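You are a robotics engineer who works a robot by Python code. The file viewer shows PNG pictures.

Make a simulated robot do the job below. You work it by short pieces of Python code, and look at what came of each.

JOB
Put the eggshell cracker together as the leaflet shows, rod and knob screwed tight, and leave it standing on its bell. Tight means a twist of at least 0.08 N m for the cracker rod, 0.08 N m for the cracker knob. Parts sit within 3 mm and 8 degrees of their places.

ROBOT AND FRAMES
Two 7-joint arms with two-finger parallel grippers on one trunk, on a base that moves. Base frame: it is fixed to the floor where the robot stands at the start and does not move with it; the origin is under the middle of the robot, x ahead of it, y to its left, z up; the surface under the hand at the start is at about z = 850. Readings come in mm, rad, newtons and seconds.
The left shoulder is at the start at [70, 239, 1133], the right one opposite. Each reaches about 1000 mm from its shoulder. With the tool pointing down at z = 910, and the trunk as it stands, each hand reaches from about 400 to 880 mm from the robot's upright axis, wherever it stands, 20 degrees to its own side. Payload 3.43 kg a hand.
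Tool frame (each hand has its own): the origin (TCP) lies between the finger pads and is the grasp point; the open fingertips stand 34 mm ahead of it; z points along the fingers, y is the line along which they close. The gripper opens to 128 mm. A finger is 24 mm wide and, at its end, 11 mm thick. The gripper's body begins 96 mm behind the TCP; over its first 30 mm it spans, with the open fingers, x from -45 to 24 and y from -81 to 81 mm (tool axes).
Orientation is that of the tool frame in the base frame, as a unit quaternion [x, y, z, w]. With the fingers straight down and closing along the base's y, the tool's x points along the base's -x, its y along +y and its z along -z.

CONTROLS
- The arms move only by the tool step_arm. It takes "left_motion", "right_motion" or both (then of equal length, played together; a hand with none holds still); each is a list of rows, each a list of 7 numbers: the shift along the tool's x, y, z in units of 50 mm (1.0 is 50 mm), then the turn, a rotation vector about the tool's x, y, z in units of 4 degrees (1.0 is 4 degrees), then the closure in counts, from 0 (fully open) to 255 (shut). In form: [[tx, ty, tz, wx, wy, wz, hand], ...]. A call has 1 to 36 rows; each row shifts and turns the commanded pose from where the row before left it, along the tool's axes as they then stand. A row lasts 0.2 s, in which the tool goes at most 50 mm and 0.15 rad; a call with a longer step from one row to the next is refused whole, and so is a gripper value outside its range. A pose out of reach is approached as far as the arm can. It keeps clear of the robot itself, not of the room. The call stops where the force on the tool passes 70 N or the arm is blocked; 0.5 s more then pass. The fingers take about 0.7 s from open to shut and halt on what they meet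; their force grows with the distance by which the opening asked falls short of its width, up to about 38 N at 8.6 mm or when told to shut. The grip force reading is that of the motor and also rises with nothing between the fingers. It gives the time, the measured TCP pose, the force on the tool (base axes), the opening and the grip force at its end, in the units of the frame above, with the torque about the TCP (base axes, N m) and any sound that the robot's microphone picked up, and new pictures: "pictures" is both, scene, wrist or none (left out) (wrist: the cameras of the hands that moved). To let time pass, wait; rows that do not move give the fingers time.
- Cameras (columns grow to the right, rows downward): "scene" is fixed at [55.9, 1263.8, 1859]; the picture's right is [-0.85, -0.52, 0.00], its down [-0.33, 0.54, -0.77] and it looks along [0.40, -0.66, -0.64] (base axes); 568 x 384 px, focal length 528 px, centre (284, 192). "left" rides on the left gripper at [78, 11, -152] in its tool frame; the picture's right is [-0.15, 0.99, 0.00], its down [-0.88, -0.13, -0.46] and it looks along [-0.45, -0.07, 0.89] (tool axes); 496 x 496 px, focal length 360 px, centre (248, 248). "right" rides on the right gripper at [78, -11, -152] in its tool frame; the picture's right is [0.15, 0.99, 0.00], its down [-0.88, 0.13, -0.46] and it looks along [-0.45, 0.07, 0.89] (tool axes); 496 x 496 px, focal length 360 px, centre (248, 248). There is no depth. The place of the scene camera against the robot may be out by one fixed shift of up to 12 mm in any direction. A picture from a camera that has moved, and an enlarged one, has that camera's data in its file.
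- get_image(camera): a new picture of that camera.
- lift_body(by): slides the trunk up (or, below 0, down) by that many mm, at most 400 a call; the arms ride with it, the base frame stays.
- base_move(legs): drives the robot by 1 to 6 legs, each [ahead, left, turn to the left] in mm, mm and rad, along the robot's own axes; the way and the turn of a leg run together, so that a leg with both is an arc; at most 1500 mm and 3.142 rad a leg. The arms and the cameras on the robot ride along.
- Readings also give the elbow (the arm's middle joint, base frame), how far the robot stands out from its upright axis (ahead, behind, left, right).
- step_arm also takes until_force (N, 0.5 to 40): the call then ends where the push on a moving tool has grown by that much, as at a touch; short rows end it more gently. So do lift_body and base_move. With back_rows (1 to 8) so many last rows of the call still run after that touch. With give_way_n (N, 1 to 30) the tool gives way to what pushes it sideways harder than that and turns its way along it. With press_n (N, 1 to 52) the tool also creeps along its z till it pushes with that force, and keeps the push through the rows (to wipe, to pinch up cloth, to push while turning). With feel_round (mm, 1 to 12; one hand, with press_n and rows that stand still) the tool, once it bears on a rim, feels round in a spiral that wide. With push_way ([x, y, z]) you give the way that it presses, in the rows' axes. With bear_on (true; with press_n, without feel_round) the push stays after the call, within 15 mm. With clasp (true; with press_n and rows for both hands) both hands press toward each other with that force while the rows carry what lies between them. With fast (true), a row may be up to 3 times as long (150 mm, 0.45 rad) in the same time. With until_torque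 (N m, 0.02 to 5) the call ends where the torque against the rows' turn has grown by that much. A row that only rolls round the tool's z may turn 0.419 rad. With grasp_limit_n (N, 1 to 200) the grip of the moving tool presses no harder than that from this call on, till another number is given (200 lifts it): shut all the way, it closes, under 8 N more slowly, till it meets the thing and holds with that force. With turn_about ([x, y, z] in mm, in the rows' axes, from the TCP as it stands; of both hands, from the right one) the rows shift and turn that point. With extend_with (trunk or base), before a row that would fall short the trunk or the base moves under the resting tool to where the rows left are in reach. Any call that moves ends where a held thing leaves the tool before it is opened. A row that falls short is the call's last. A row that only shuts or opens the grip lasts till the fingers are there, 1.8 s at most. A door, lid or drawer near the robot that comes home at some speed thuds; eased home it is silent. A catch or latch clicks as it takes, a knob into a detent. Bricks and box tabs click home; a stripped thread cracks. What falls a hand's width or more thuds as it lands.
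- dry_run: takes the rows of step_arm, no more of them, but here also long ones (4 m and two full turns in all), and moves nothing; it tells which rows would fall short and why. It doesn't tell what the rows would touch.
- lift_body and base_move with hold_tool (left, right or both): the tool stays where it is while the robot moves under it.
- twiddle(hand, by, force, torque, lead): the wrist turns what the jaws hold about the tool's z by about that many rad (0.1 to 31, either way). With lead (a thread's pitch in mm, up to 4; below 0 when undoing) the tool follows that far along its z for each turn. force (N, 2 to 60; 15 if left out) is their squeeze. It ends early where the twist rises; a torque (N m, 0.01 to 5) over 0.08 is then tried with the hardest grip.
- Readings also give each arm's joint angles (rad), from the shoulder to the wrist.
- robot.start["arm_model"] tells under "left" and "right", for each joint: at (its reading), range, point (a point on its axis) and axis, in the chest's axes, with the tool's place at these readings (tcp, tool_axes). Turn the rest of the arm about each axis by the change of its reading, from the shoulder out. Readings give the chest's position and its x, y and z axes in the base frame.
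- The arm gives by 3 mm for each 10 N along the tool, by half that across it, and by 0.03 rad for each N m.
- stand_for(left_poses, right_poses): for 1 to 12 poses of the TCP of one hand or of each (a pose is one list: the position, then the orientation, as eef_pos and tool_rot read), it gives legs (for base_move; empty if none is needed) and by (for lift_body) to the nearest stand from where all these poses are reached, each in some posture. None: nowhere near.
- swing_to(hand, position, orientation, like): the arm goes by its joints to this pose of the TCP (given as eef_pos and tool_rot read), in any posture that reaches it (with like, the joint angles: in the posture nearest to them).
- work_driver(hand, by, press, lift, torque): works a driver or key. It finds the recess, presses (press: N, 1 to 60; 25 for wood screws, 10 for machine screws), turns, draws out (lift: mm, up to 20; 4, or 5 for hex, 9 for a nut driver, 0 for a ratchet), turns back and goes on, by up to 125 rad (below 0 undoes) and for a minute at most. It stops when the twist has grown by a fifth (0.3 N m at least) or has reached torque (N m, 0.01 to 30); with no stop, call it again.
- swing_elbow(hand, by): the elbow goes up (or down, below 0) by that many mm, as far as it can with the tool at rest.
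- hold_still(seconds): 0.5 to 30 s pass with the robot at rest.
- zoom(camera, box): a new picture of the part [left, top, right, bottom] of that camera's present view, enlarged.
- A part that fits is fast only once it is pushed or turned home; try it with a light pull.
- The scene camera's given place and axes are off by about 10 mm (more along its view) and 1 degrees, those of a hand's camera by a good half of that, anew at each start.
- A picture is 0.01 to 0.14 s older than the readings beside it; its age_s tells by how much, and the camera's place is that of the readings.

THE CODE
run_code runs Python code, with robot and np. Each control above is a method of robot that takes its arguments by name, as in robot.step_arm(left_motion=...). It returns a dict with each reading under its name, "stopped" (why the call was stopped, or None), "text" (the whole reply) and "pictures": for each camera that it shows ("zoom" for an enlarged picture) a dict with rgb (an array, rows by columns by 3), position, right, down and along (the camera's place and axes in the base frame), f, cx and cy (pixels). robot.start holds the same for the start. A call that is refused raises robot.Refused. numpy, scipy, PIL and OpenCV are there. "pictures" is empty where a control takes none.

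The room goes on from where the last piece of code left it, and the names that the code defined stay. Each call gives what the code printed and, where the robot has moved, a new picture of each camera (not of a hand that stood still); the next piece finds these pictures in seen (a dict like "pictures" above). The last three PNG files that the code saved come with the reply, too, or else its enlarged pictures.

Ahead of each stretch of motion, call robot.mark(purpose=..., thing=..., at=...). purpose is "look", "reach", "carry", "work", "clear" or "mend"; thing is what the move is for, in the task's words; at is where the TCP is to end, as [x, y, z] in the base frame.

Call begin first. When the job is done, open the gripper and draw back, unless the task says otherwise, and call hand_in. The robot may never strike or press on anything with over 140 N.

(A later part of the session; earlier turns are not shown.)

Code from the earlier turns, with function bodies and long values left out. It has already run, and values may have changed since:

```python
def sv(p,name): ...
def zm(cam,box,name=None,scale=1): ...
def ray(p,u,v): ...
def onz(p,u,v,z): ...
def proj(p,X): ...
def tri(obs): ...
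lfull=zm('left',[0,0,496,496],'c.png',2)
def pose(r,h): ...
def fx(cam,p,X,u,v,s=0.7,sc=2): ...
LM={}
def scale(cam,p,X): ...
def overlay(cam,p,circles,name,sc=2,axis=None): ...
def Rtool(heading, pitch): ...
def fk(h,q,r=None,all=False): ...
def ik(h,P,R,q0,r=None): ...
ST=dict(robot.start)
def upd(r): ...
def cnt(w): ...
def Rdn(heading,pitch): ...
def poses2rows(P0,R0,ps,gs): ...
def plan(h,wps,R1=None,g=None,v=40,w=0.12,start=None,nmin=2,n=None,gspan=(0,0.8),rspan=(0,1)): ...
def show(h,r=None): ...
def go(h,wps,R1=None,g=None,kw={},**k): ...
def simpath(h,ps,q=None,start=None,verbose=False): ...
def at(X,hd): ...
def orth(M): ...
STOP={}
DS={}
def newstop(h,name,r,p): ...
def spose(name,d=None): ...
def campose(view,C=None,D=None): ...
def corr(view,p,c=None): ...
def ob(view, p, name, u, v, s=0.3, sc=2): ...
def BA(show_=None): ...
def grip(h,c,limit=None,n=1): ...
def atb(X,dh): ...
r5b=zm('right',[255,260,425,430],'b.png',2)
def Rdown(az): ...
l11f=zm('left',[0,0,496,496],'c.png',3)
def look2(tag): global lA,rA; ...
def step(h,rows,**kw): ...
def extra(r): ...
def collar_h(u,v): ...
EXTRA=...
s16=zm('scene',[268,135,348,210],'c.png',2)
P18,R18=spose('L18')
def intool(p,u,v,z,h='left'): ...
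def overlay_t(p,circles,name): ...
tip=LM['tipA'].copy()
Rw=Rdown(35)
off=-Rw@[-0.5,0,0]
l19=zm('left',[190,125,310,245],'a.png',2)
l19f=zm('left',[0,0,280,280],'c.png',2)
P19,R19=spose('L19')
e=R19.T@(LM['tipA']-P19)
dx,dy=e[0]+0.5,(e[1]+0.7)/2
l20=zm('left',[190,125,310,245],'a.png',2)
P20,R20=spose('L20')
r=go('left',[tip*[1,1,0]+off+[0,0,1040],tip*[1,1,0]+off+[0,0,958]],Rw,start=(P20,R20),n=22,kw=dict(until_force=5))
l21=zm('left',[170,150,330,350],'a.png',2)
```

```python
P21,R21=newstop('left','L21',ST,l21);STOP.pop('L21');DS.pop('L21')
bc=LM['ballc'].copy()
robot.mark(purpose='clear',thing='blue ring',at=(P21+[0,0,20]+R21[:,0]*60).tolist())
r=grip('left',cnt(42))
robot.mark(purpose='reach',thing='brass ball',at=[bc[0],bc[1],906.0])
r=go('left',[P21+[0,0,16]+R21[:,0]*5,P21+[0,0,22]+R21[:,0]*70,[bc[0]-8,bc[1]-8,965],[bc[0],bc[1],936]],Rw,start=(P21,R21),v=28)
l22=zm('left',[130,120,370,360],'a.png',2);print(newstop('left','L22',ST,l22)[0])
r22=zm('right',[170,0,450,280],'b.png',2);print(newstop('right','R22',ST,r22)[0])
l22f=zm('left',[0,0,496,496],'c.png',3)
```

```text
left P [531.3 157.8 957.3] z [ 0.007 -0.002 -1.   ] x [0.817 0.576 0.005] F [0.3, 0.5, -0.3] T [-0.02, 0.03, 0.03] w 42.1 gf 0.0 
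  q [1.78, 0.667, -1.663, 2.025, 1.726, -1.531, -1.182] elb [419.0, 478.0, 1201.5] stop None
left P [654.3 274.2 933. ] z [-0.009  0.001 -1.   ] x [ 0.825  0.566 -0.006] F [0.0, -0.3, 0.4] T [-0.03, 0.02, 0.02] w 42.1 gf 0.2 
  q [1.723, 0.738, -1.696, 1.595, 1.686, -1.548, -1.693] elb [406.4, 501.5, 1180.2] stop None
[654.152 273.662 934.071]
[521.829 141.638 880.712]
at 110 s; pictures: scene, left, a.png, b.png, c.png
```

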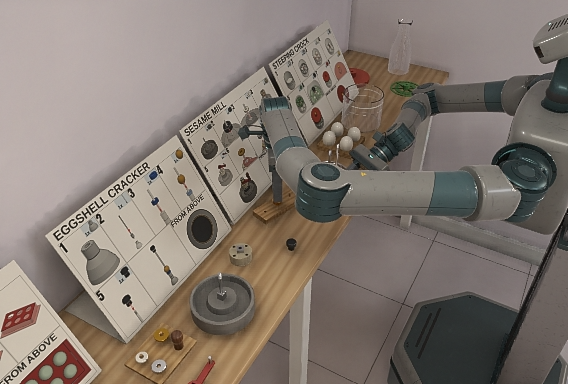

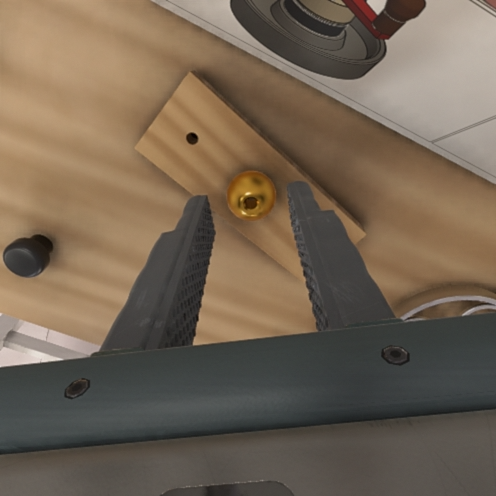

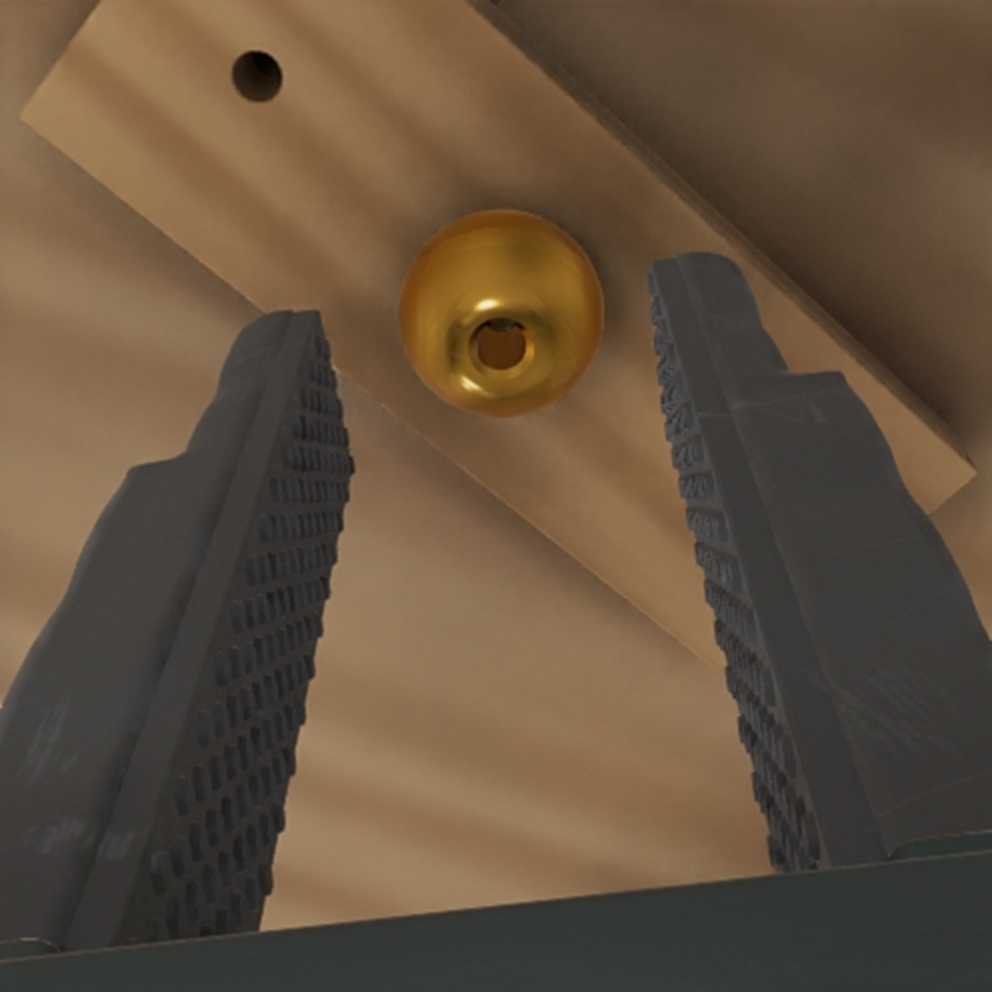

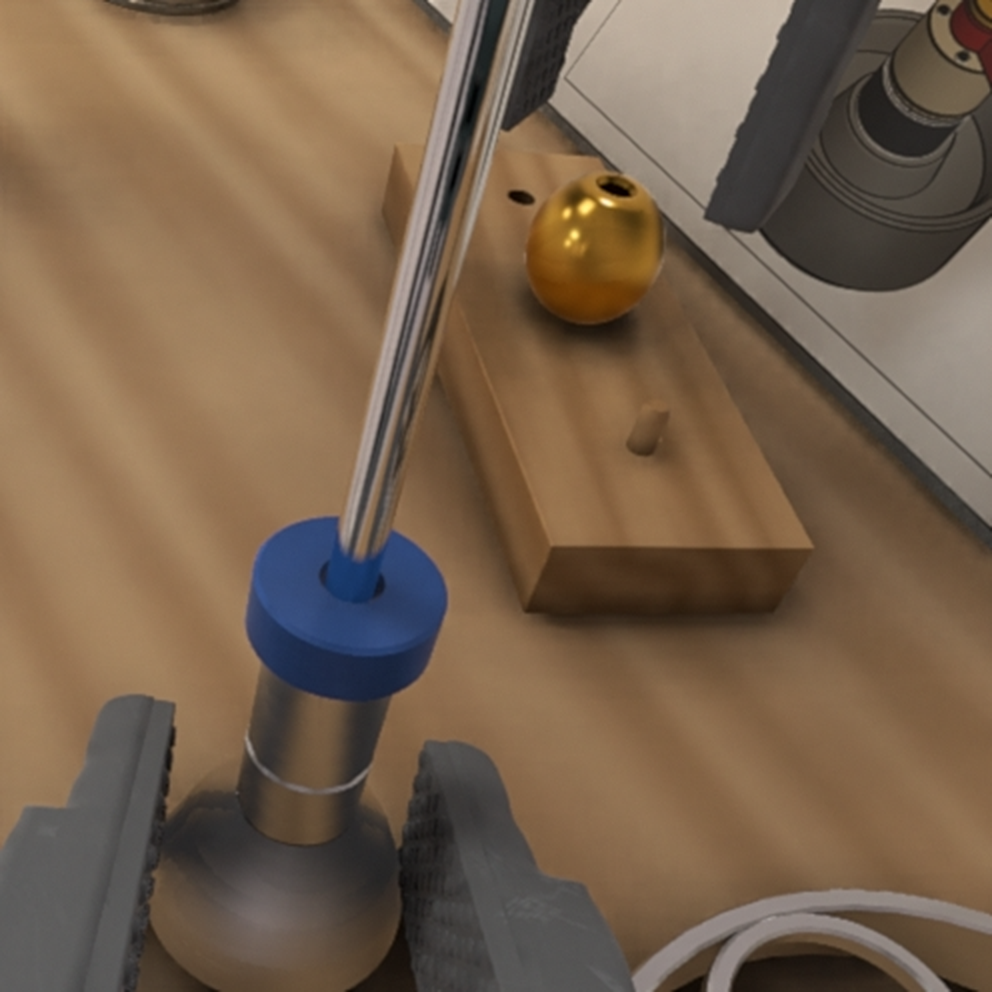

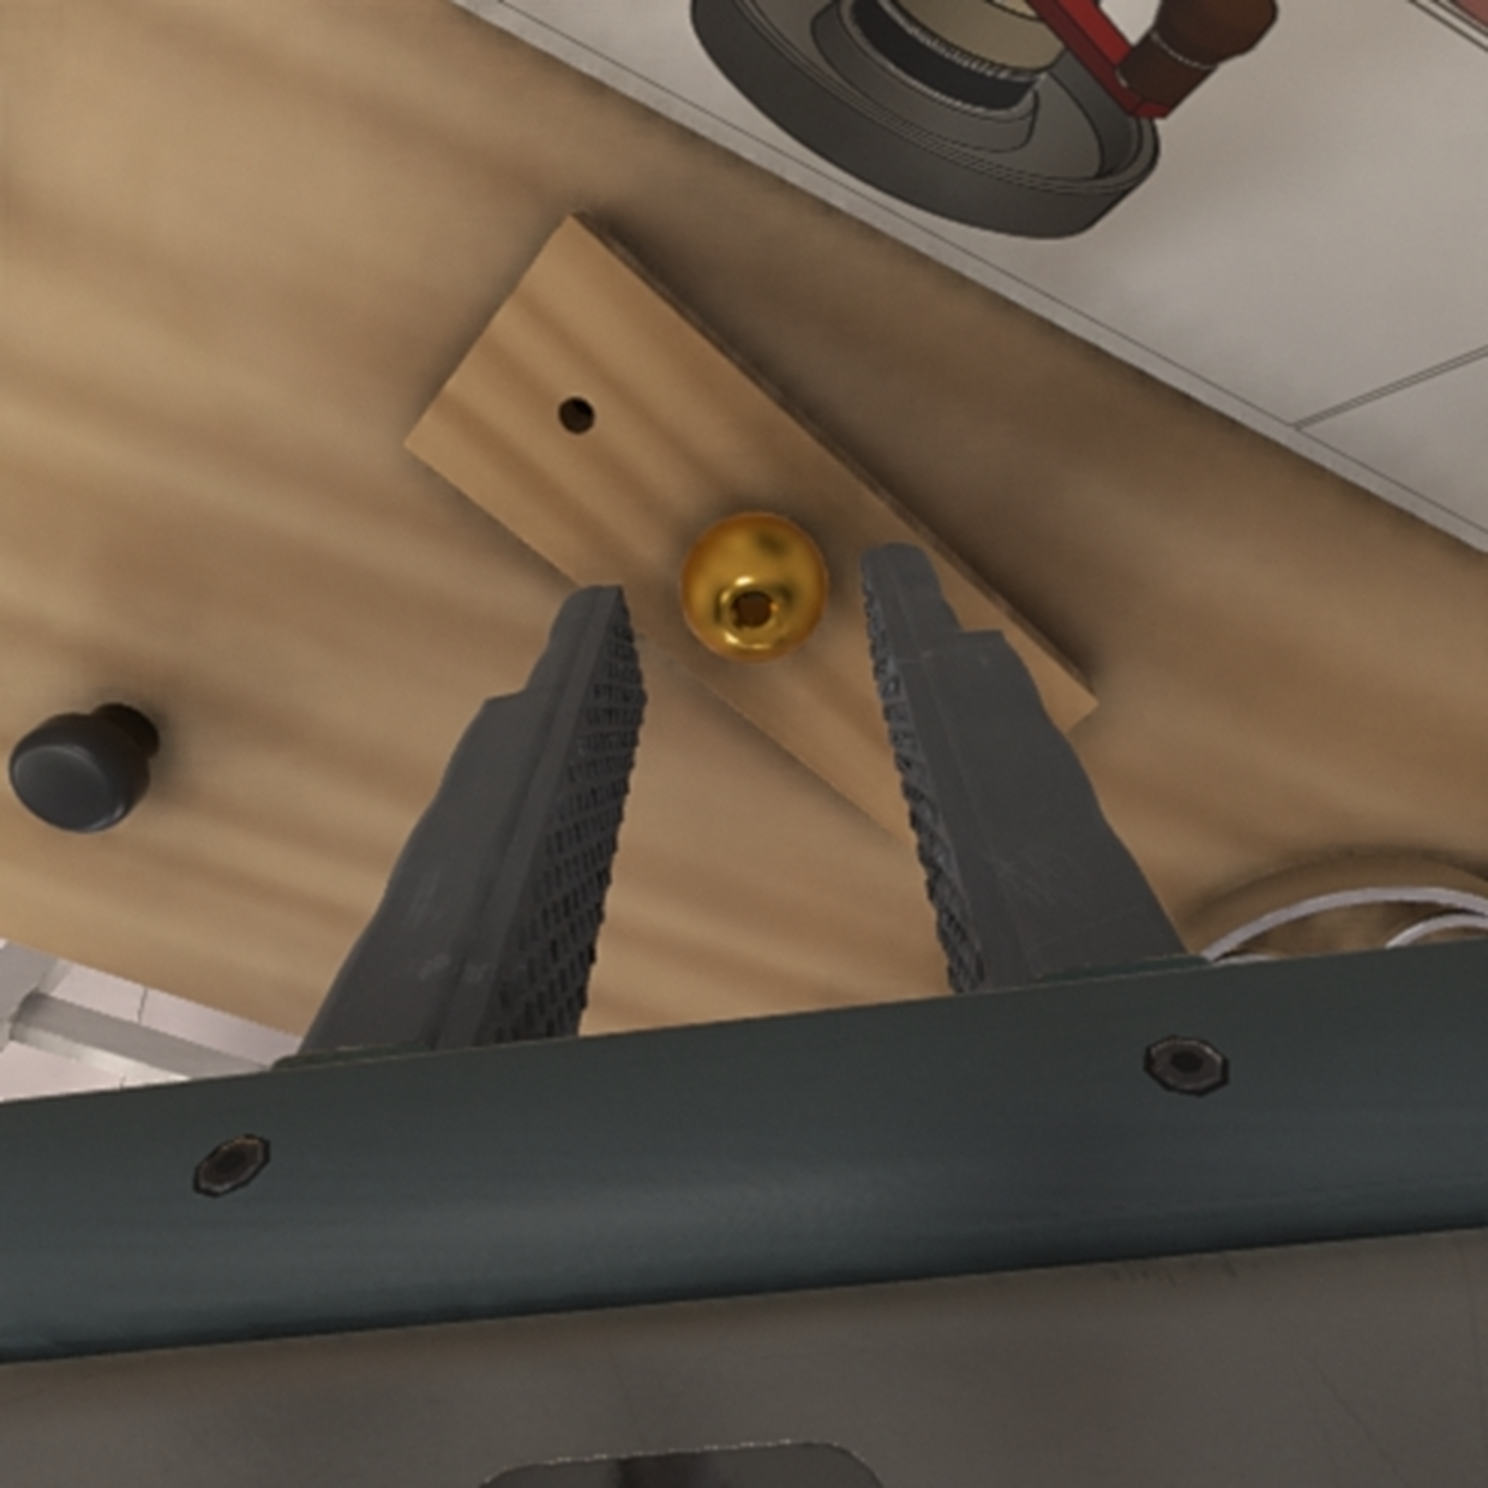

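```python
for n,uv in dict(balltop=(501,345),ballc=(502,313),bc1=(19,117),bc3=(977,472)).items(): ob('L22',l22,n,*uv,s=.25)
ob('L22',l22f,'bc4',569,214,.4,3);ob('L22',l22f,'knobtop',62,784,.6,3)
for n,uv in dict(balltop=(617,185),bc2=(553,545),bc3=(813,548),bc1=(396,145),lf1=(566,78)).items(): ob('R22',r22,n,*uv,s=.3)
BA(['balltop','ballc','knobtop'])
P22,R22=spose('L22');bc=LM['ballc'].copy();print(R22[:,2],R22.T@(bc-P22))
T=np.array([bc[0],bc[1],bc[2]+24])
r=go('left',[T+[0,0,12],T],Rw,cnt(38),start=(P22,R22),nmin=4)
l23=zm('left',[170,140,330,300],'a.png',2);print(newstop('left','L23',ST,l23),T)
l23f=zm('left',[100,50,400,350],'b.png',2)
```

```text
left [0.3 4.8 4. ] [-0.43 -0.28 -0.03]
right [-3.9 -1.6  1.6] [-0.18  0.39 -0.35]
scene [-3.  -5.5 13.2] [-0.02  1.11  0.74]
L19 [0.8 0.7 0.6] [ 0.    -0.001 -0.001] [ 531.   159.7 1088.5]
L20 [-0.5 -0.   0.2] [-0.     0.    -0.001] [ 533.   159.4 1064.6]
L22 [0.1 0.1 1.4] [-0.001 -0.001  0.002] [654.3 273.7 935.4]
R22 [-0.7 -1.4  0.1] [ 0.001 -0.001  0.002] [521.1 140.3 880.8]
balltop [654.6 273.6 893.9]
ballc [654.6 273.5 880.3]
knobtop [541.4 392.6 875. ]
rms 0.65
  res scene ('R2', array([12. , 29.4, 34. ])) [2.2 0.9]
  res R4 ('R4', array([12. , -8.4, 34. ])) [2.4 0.1]
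  res L9 balltop [-0.2  2.6]
  res L11 ('R11', array([ 12.  , -19.35,  34.  ])) [0.7 2.4]
  res L15 ('R15', array([12.  , 18.75, 34.  ])) [-0.2  2.5]
[-0.009  0.001 -1.   ] [ 0.504  0.705 55.154]
left P [656.6 274.  905.4] z [ 0.001 -0.004 -1.   ] x [ 0.82   0.572 -0.001] F [-0.2, 0.1, 0.4] T [-0.01, -0.01, -0.02] w 39.2 gf 0.0 
  q [1.676, 0.742, -1.702, 1.599, 1.646, -1.503, -1.682] elb [406.0, 506.6, 1160.0] stop None
(array([655.879, 273.025, 905.447]), array([[ 0.82 ,  0.572,  0.   ],
       [ 0.572, -0.82 , -0.003],
       [-0.002,  0.003, -1.   ]])) [654.609 273.489 904.264]
at 111 s; pictures: scene, left, a.png, b.png
```

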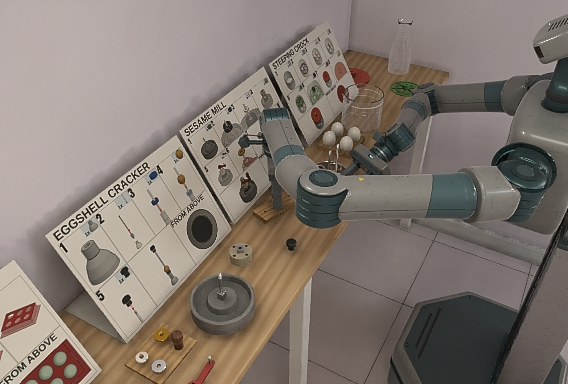

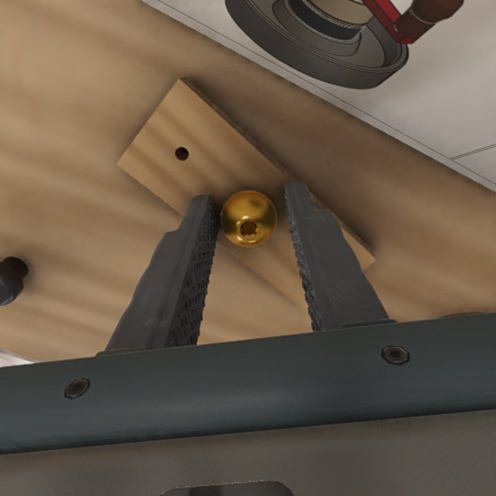

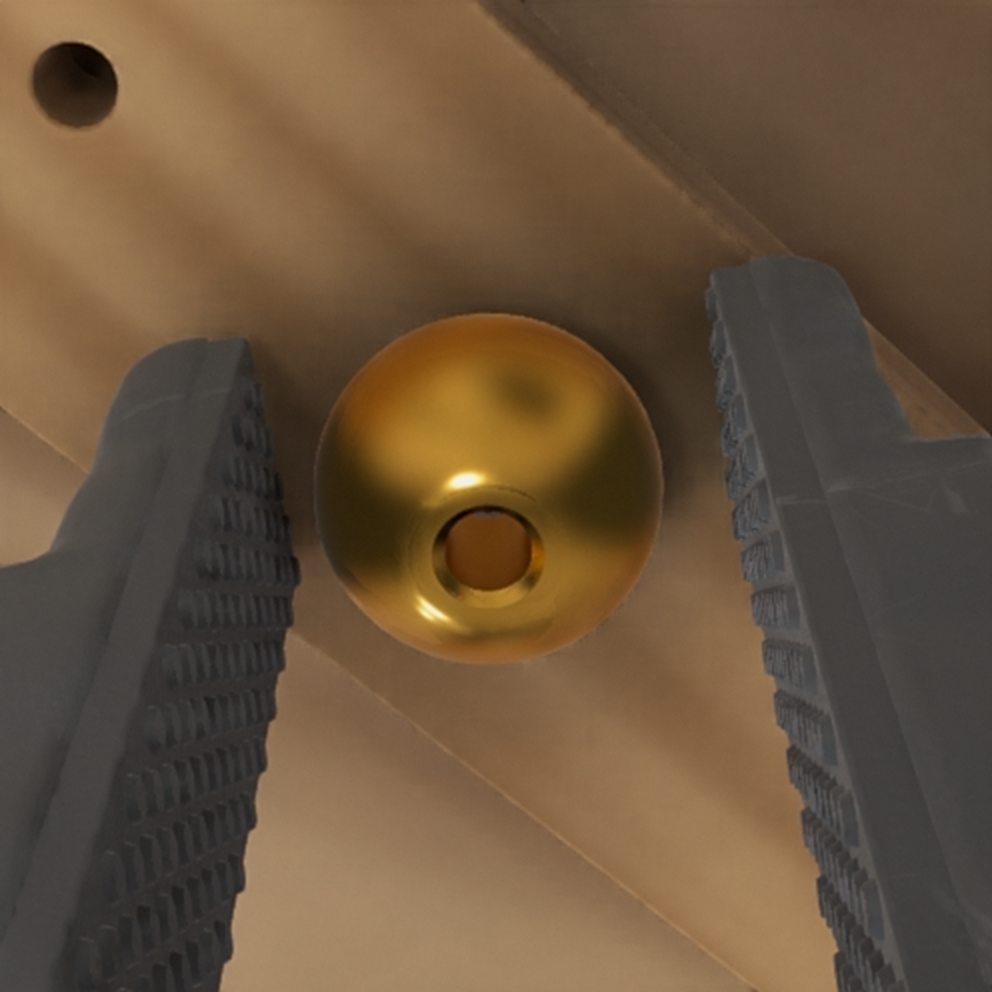

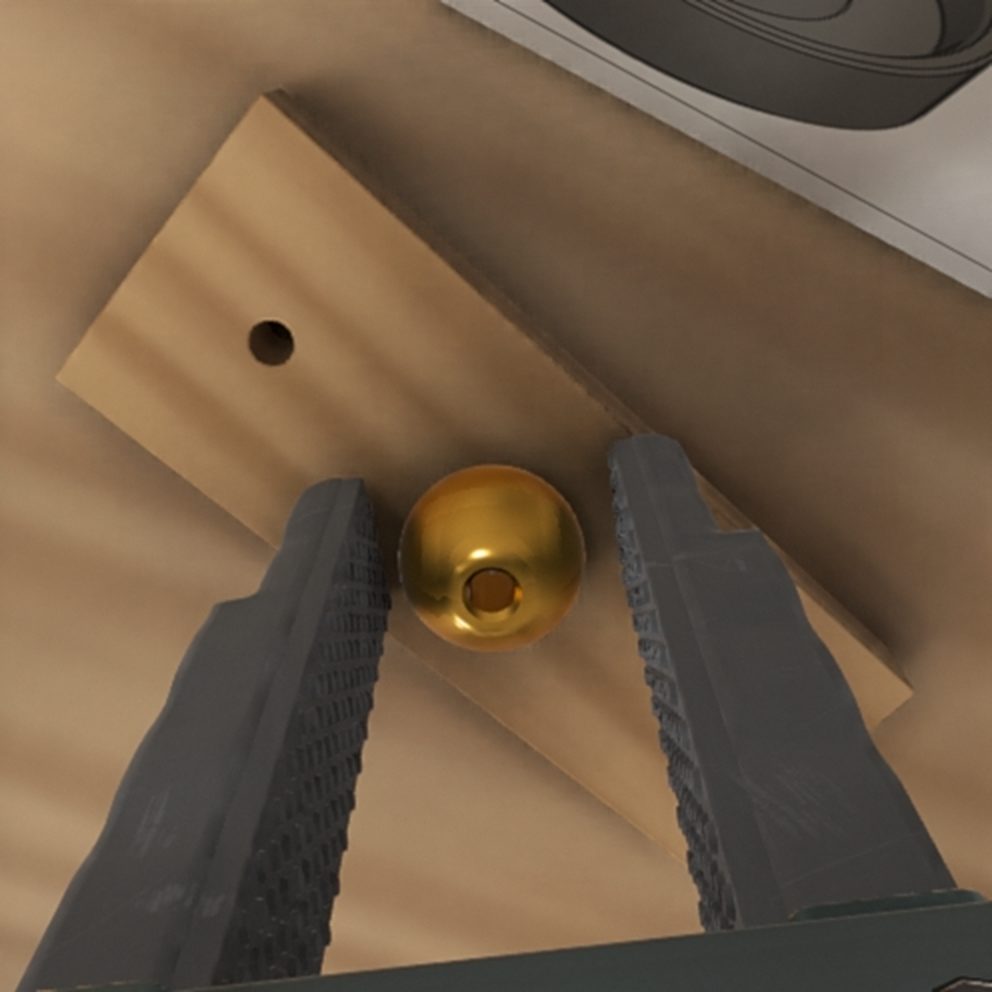

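```python
ob('L23',l23,'ballc',489,488,.15);ob('L23',l23,'balltop',488,555,.2)
for n,uv in dict(bc1=(56,378),bc3=(914,691),bc4=(262,95)).items(): ob('L23',l23f,n,*uv,s=.3)
BA(['ballc','balltop'])
P23,R23=spose('L23');e=R23.T@(LM['ballc']-P23);print(e)
r=step('left',[[e[0]*.7/50,e[1]*.7/50,0,0,0,0,cnt(35)],[0,0,0,0,0,0,255]],grasp_limit_n=35)
l24=zm('left',[170,140,330,300],'b.png',2);l24f=zm('left',[100,50,400,350]);ST24=dict(ST)
Pq=P23+R23@[e[0]*.7,e[1]*.7,0];tip=LM['tipA'].copy()
if 26<ST['left_gripper_width']<31:
    robot.mark(purpose='carry',thing='brass ball',at=[tip[0],tip[1],958.0])
    r=go('left',[Pq+[0,0,30],Pq+[-10,-9,120],[580,204,1120],tip+[0,0,87]],Rw,start=(Pq,Rw),v=30)
l25=zm('left',[190,130,310,250],'a.png',2);print(newstop('left','L25',ST,l25))
l25f=zm('left',[0,0,496,496],'c.png',3)
```

```text
left [0.2 4.8 4. ] [-0.44 -0.26 -0.04]
right [-3.9 -1.6  1.6] [-0.19  0.39 -0.34]
scene [-2.9 -5.4 13.5] [-0.01  1.1   0.74]
L20 [-0.5 -0.1  0.1] [-0.     0.    -0.001] [ 533.   159.4 1064.5]
L22 [ 0.1 -0.   1.3] [-0.    -0.001  0.001] [654.2 273.7 935.3]
R22 [-0.8 -1.4  0.1] [ 0.001 -0.001  0.002] [521.  140.3 880.8]
L23 [0.8 0.7 0.8] [-0.001 -0.     0.001] [656.7 273.7 906.2]
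ballc [654.5 273.5 880.2]
balltop [654.5 273.6 893.9]
rms 0.66
  res scene ('R2', array([12. , 29.4, 34. ])) [2.2 0.9]
  res R4 ('R4', array([12. , -8.4, 34. ])) [2.4 0.1]
  res L9 balltop [-0.3  2.5]
  res L11 ('R11', array([ 12.  , -19.35,  34.  ])) [0.7 2.4]
  res L15 ('R15', array([12.  , 18.75, 34.  ])) [-0.2  2.5]
[-1.855 -1.072 25.994]
left P [655.  273.8 905.3] z [ 0.007 -0.002 -1.   ] x [0.815 0.579 0.004] F [-0.4, 0.1, 0.7] T [0.01, 0.01, 0.0] w 28.6 gf 38.1 
  q [1.676, 0.747, -1.703, 1.613, 1.637, -1.499, -1.667] elb [405.8, 507.8, 1166.7] stop None
   left joints allow a turn about the tool's z of : [1.222, -4.712]
   right F [0.6, -0.3, 4.7] T [0.05, -0.12, -0.01] w 37.2 t 111.8
left P [ 528.2  160.6 1133. ] z [ 0.005 -0.003 -1.   ] x [0.815 0.579 0.003] F [0.0, 0.7, -1.0] T [0.0, -0.01, -0.01] w 28.6 gf 37.7 
  q [2.039, 0.63, -1.545, 1.854, 2.014, -1.744, -1.258] elb [397.9, 467.2, 1299.2] stop None
(array([ 528.133,  159.885, 1132.828]), array([[ 0.815,  0.579,  0.006],
       [ 0.579, -0.815, -0.002],
       [ 0.004,  0.005, -1.   ]]))
at 115 s; pictures: scene, left, b.png, a.png, c.png
```

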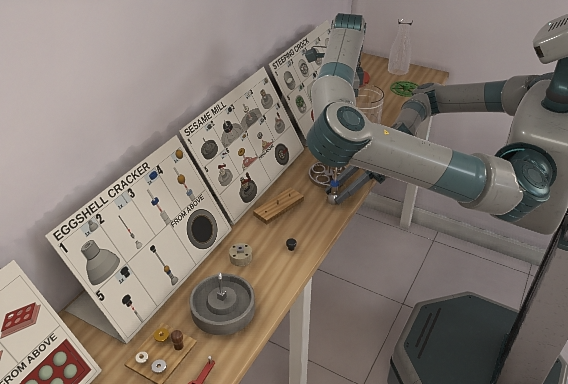

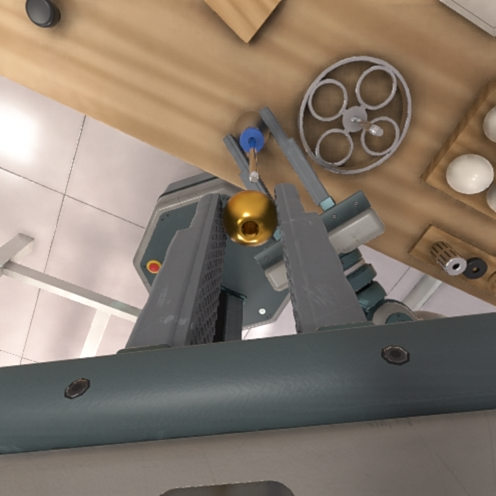

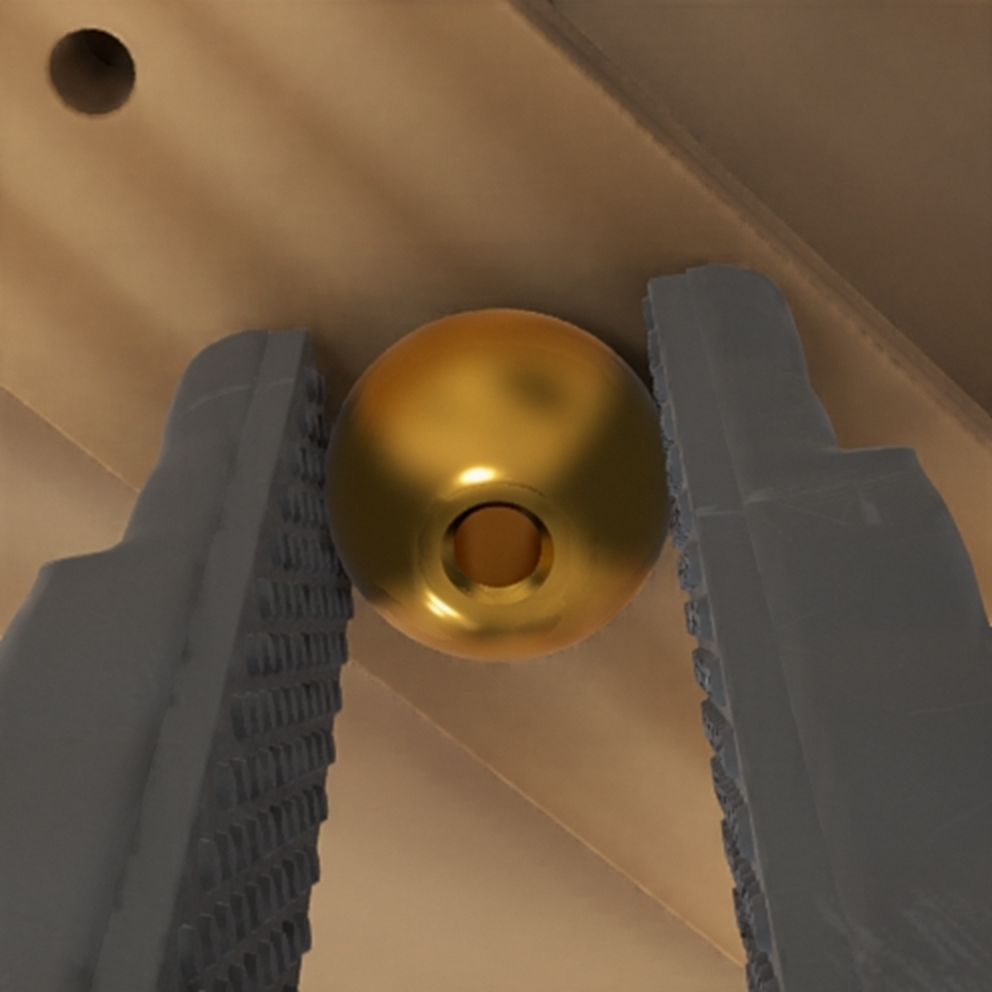

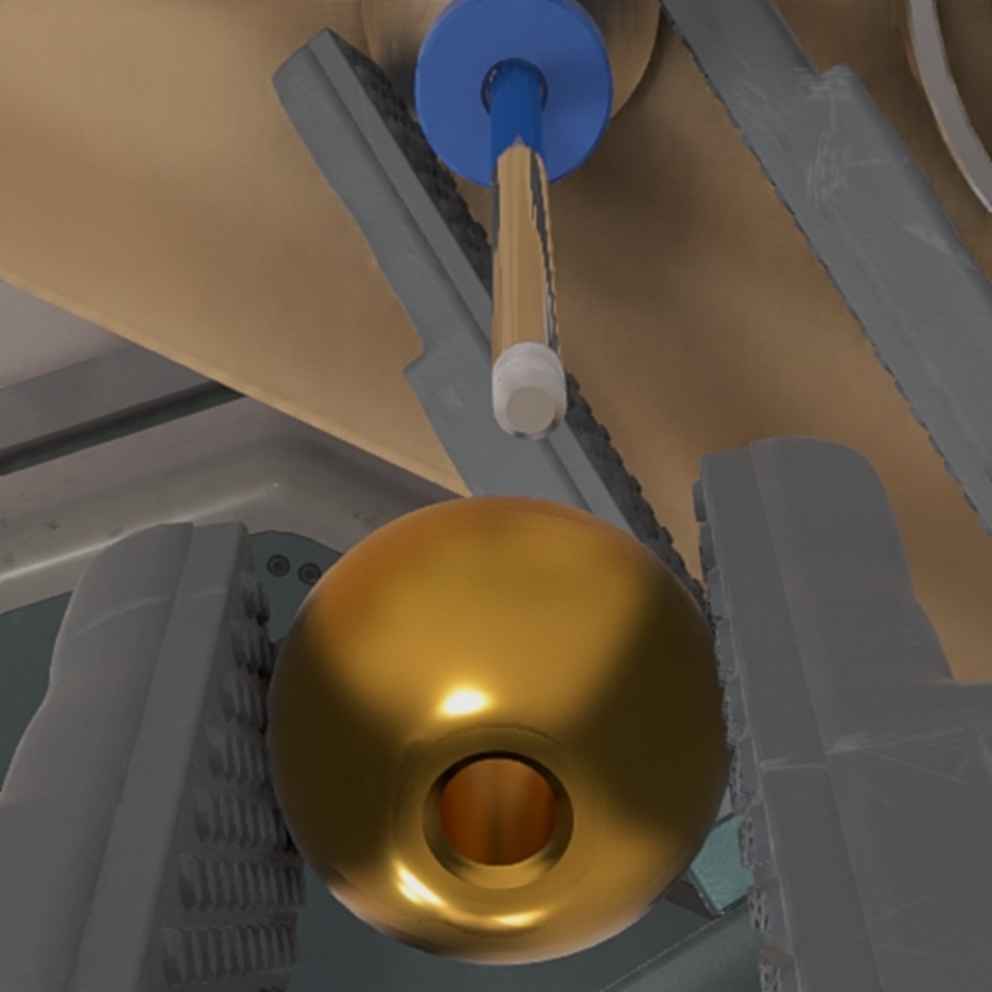

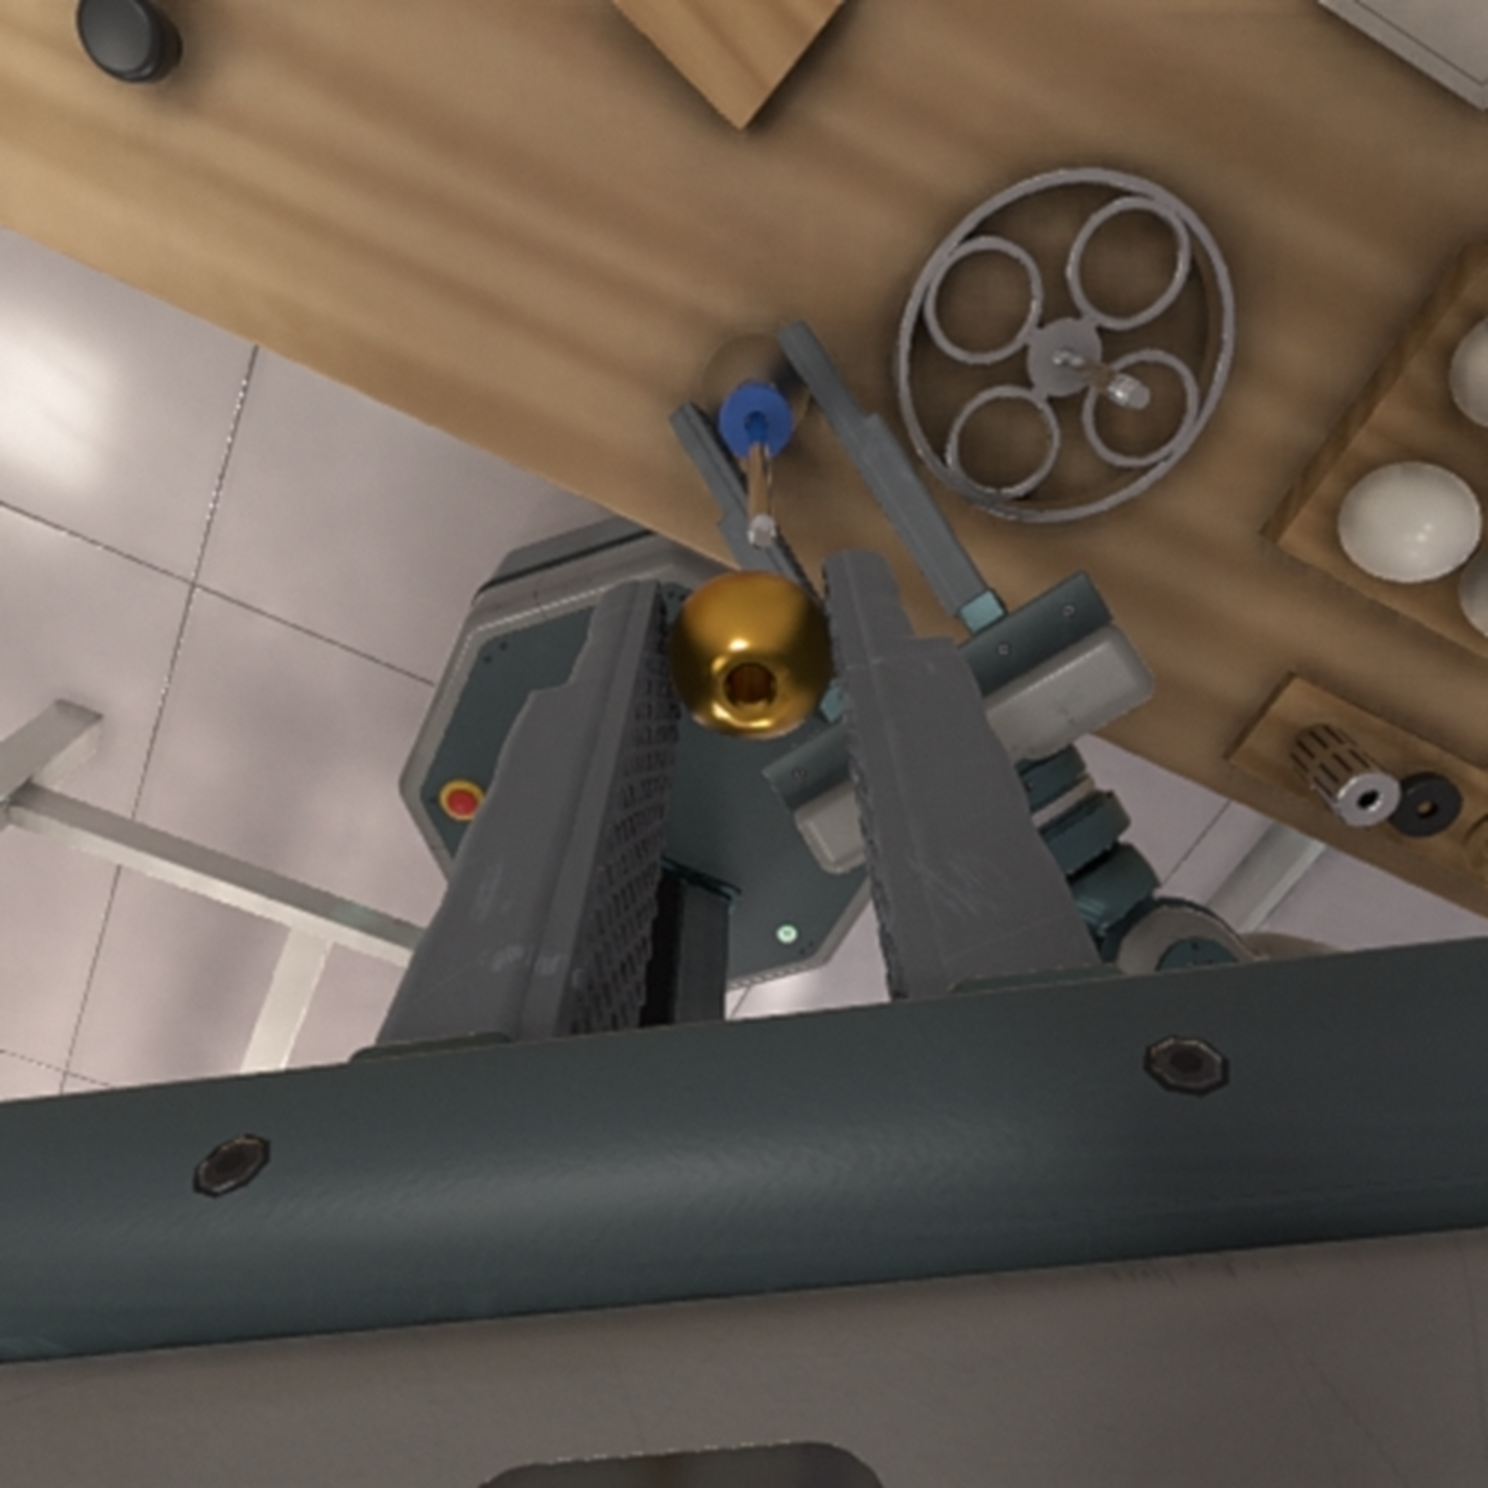

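```python
ob('L25',l25,'tipB',530,410,.15);ob('L25',l25,'ringB',514,90,.15);ob('R22',r22,'ringB',352,580,.3)
for n,uv in dict(bc2=(742,129),cyl=(1368,798),knobtop=(116,37),eb1=(1277,541)).items(): ob('L25',l25f,n,*uv,s=.5,sc=3)
LM['tipB']=LM['tipA'].copy()
EXTRA+=[lambda L:(L['tipA'][2]-L['tipB'][2])/.05,lambda L:(L['tipB'][0]-L['ringB'][0])/.6,lambda L:(L['tipB'][1]-L['ringB'][1])/.6]
BA(['tipA','ctA','tipB','ringB'])
P25,R25=spose('L25');print(R25[:,2],R25.T@(LM['tipB']-P25))
cb=intool(l25,499,730,25.7);tb=intool(l25,498,820,25.7-13.7);print(cb,tb)
tip=LM['tipB'].copy();off=-Rw@[cb[0],0,0]
r=go('left',[tip+off+[0,0,42.5]],Rw,start=(P25,R25),nmin=4)
l26=zm('left',[190,125,310,245],'a.png',2);print(newstop('left','L26',ST,l26))
l26f=zm('left',[0,0,496,496],'c.png',3)
```

```text
left [0.2 4.8 4. ] [-0.45 -0.27 -0.03]
right [-3.9 -1.6  1.6] [-0.19  0.39 -0.34]
scene [-2.6 -5.5 13.4] [-0.02  1.1   0.73]
L22 [ 0.  -0.1  1.3] [-0.    -0.001  0.002] [654.2 273.6 935.3]
R22 [-0.8 -1.4  0.1] [ 0.001 -0.001  0.002] [521.  140.2 880.8]
L23 [0.8 0.6 0.8] [-0.001 -0.     0.001] [656.6 273.7 906.2]
L25 [0.3 1.4 0.4] [ 0.     0.    -0.003] [ 528.5  161.3 1133.2]
tipA [ 531.  159. 1047.]
ctA [531.2 158.9 908. ]
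tipB [ 531.2  159.3 1047. ]
ringB [531.8 159.6 916.1]
rms 0.67
  res scene ('R2', array([12. , 29.4, 34. ])) [2.2 0.9]
  res R4 ('R4', array([12. , -8.4, 34. ])) [2.4 0.1]
  res L9 balltop [-0.3  2.5]
  res L10 ('L10', array([ 12.  , -10.45,  34.  ])) [ 2.  -0.7]
  res L11 ('R11', array([ 12.  , -19.35,  34.  ])) [0.7 2.4]
  res L15 ('R15', array([12.  , 18.75, 34.  ])) [-0.3  2.5]
  res L25 bc2 [-2.5 -0.1]
[ 0.006 -0.002 -1.   ] [ 0.766  2.75  86.241]
[-1.615 -0.261 25.7  ] [-1.676 -0.353 12.   ]
left P [ 534.6  157.7 1090.7] z [ 0.004 -0.001 -1.   ] x [0.821 0.571 0.003] F [0.4, -0.6, -1.0] T [0.0, -0.02, 0.01] w 28.6 gf 38.0 
  q [1.979, 0.637, -1.58, 1.897, 1.951, -1.682, -1.253] elb [403.3, 468.9, 1278.0] stop None
(array([ 534.069,  157.272, 1090.405]), array([[ 0.821,  0.57 ,  0.004],
       [ 0.57 , -0.821, -0.001],
       [ 0.003,  0.003, -1.   ]]))
at 116 s; pictures: scene, left, a.png, c.png
```

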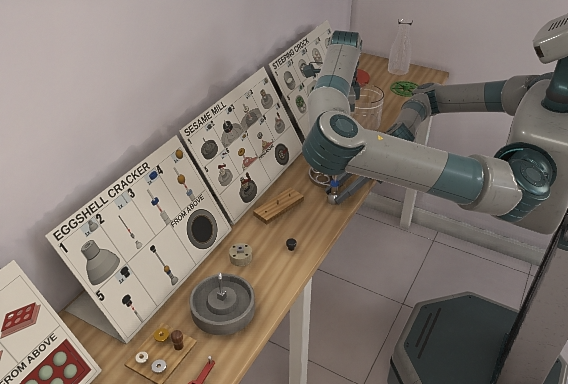

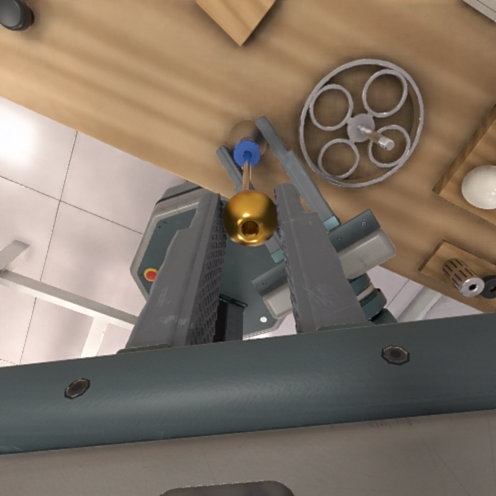

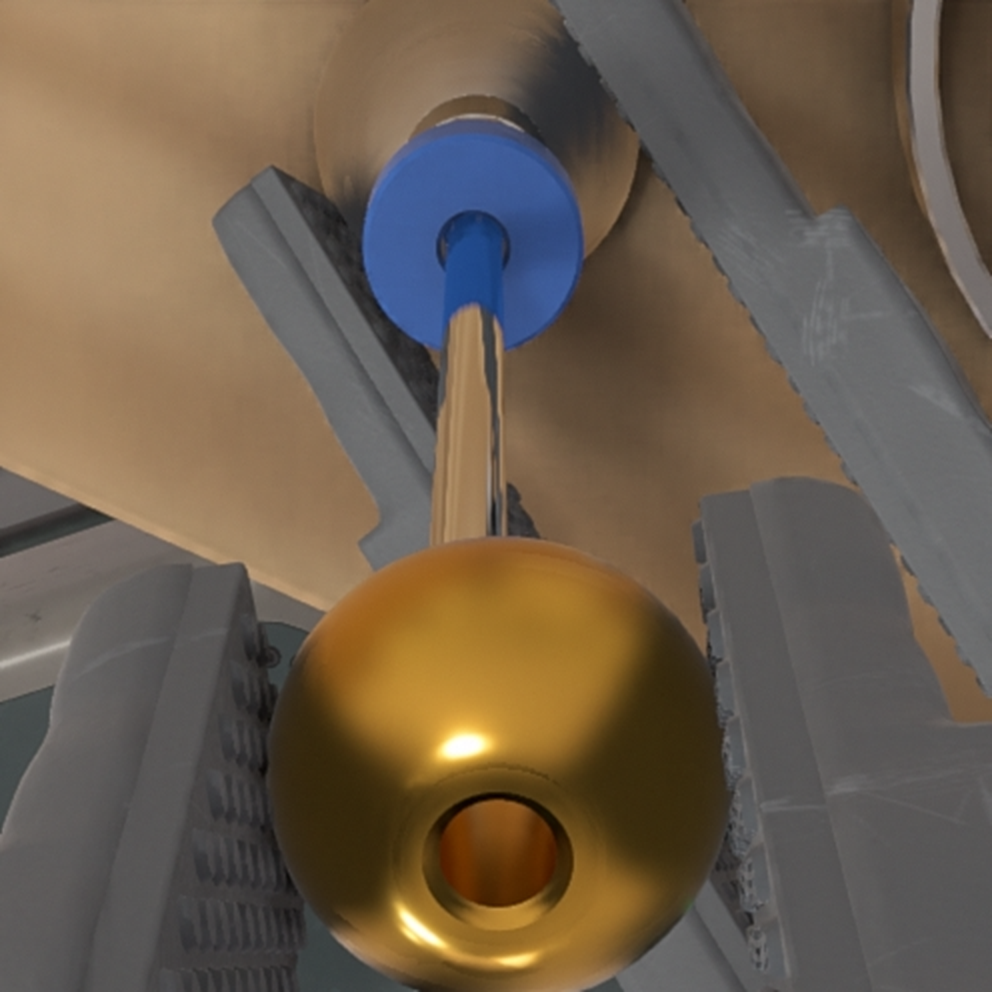

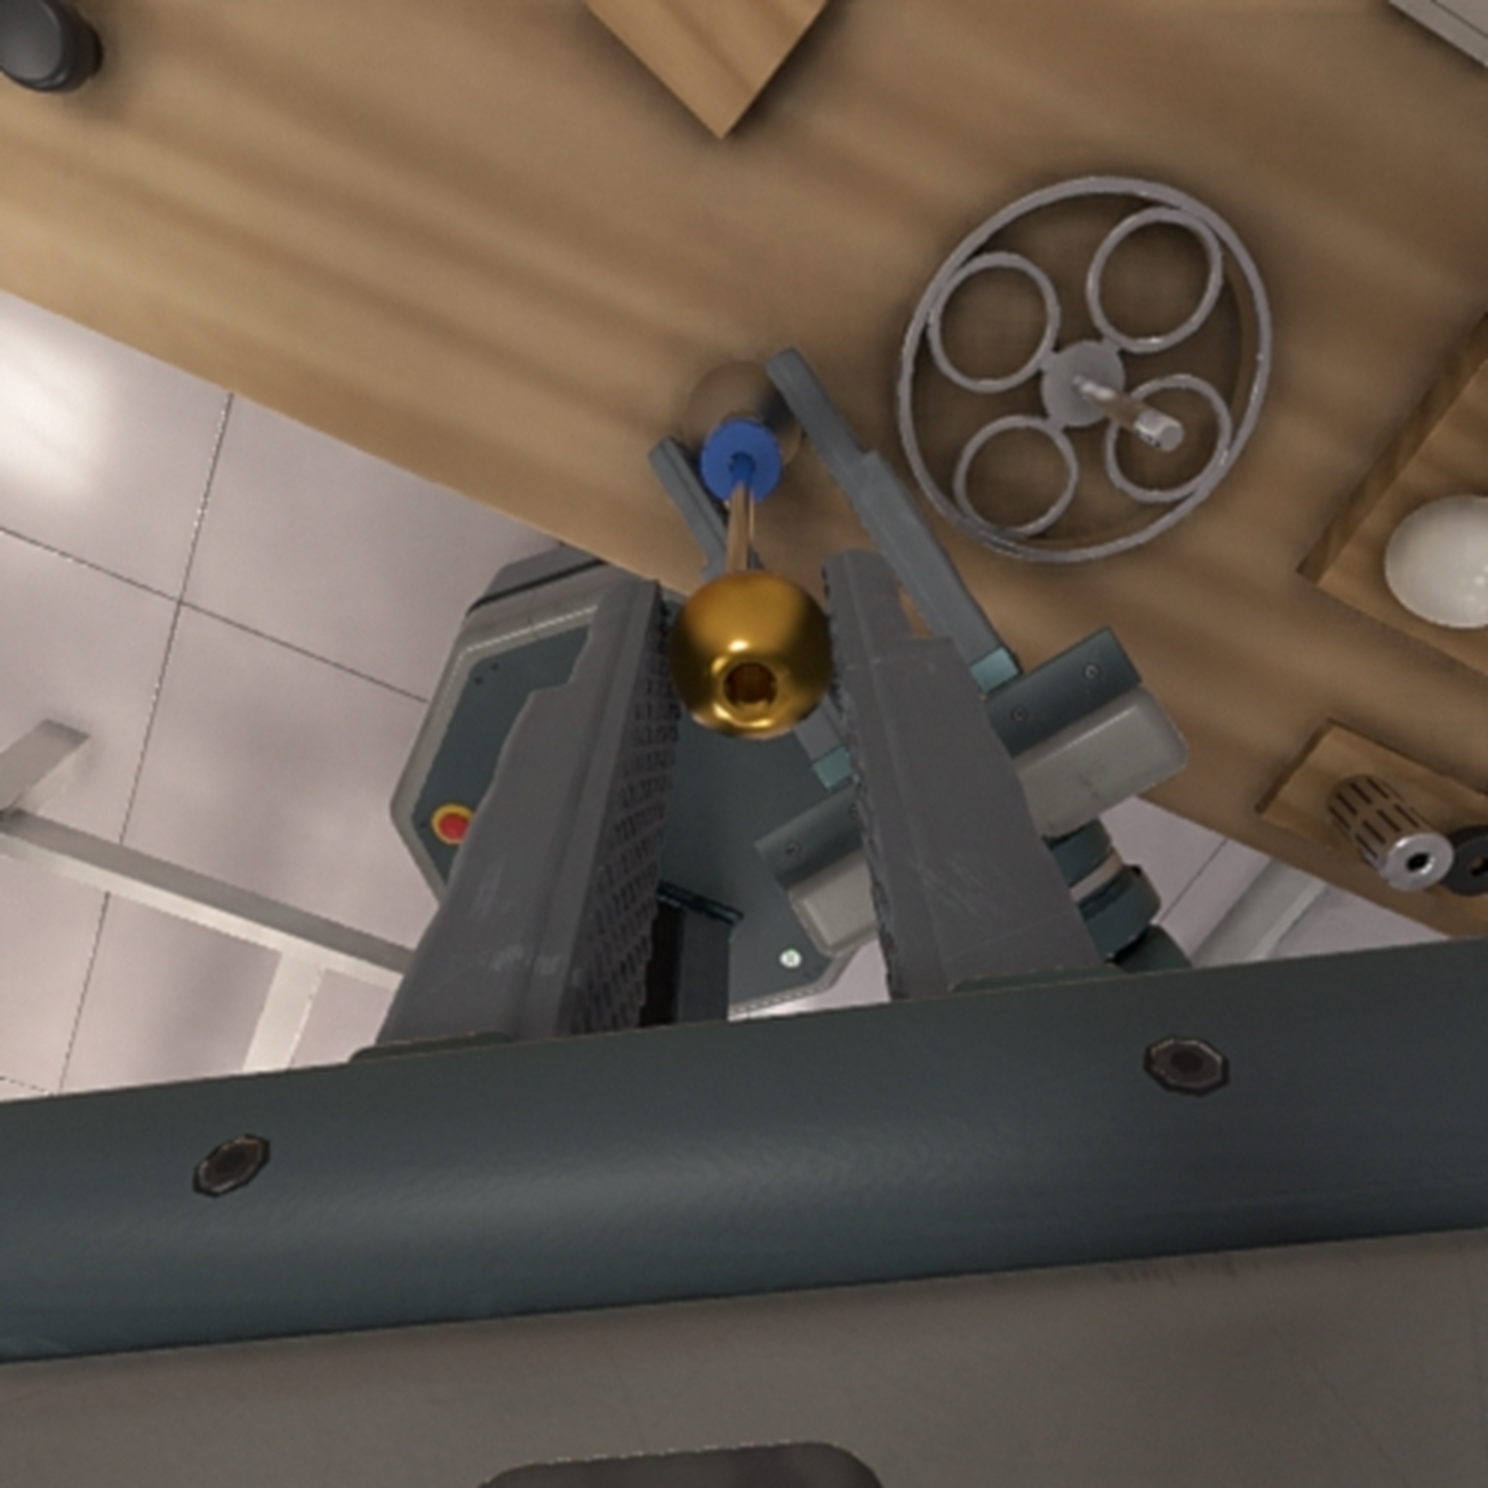

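```python
ob('L26',l26,'ringB',473,244,.15)
for n,uv in dict(bc2=(722,139),cyl=(1417,861),eb1=(1313,582)).items(): ob('L26',l26f,n,*uv,s=.5,sc=3)
for v,p,pp in (('L25',l25f,dict(post=(1135,396),tile=(195,584))),('L26',l26f,dict(post=(1169,436),tile=(181,602)))):
    for n,uv in pp.items(): ob(v,p,n,*uv,s=.4,sc=3)
ob('R5',r5b,'post',792,247);ob('scene',s16,'post',796,157);ob('L11',l11f,'tile',634,88,.5,3);ob('L0',lfull,'tile',431,62,.6)
BA(['tipB','ringB','tile','post'])
P26,R26=spose('L26');e=R26.T@(LM['tipB']-P26);print(R26[:,2],e,proj(corr('L26',l26),LM['tipB']-[0,0,25])*2)
```

```text
left [0.6 5.  4.2] [-0.4  -0.35 -0.06]
right [-3.9 -1.6  1.6] [-0.19  0.38 -0.34]
scene [-3.2 -6.2 13.8] [-0.04  1.12  0.7 ]
R22 [-0.5 -1.4 -0.1] [ 0.001 -0.     0.003] [521.4 140.2 880.7]
L23 [0.7 0.7 0.8] [-0.001 -0.     0.002] [656.6 273.8 906.3]
L25 [-0.  -0.   0.5] [ 0.001  0.    -0.002] [ 528.1  159.8 1133.3]
L26 [-0.4 -0.4 -0. ] [ 0.001 -0.001  0.002] [ 533.6  156.9 1090.4]
tipB [ 530.9  158.  1047.2]
ringB [531.5 158.6 917. ]
tile [438.2 233.1 934.5]
post [594.9  63.2 948.2]
rms 11.61
  res scene ('R2', array([12. , 29.4, 34. ])) [2.2 1. ]
  res R4 ('R4', array([12. , -8.4, 34. ])) [2.4 0.1]
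  res L9 balltop [-0.4  2.5]
  res L11 balltop [-0.1  2.2]
  res L11 ('R11', array([ 12.  , -19.35,  34.  ])) [0.4 2.8]
  res L15 ('R15', array([12.  , 18.75, 34.  ])) [-0.4  2.5]
  res R22 bc1 [-0.9 -2. ]
  res L25 bc2 [-3.7 -1.5]
  res L25 knobtop [-0.2 -3.4]
  res L26 bc2 [-2.5 -3.7]
  res L25 tile [201.2  -0.1]
  res L26 tile [172.4  34. ]
  res L11 tile [  79.3 -112.8]
  res L0 tile [ 1.3 44. ]
[ 0.005  0.    -1.   ] [-1.85  -2.532 43.164] [468.334 564.302]
at 116 s; pictures: none, as the robot has not moved
```

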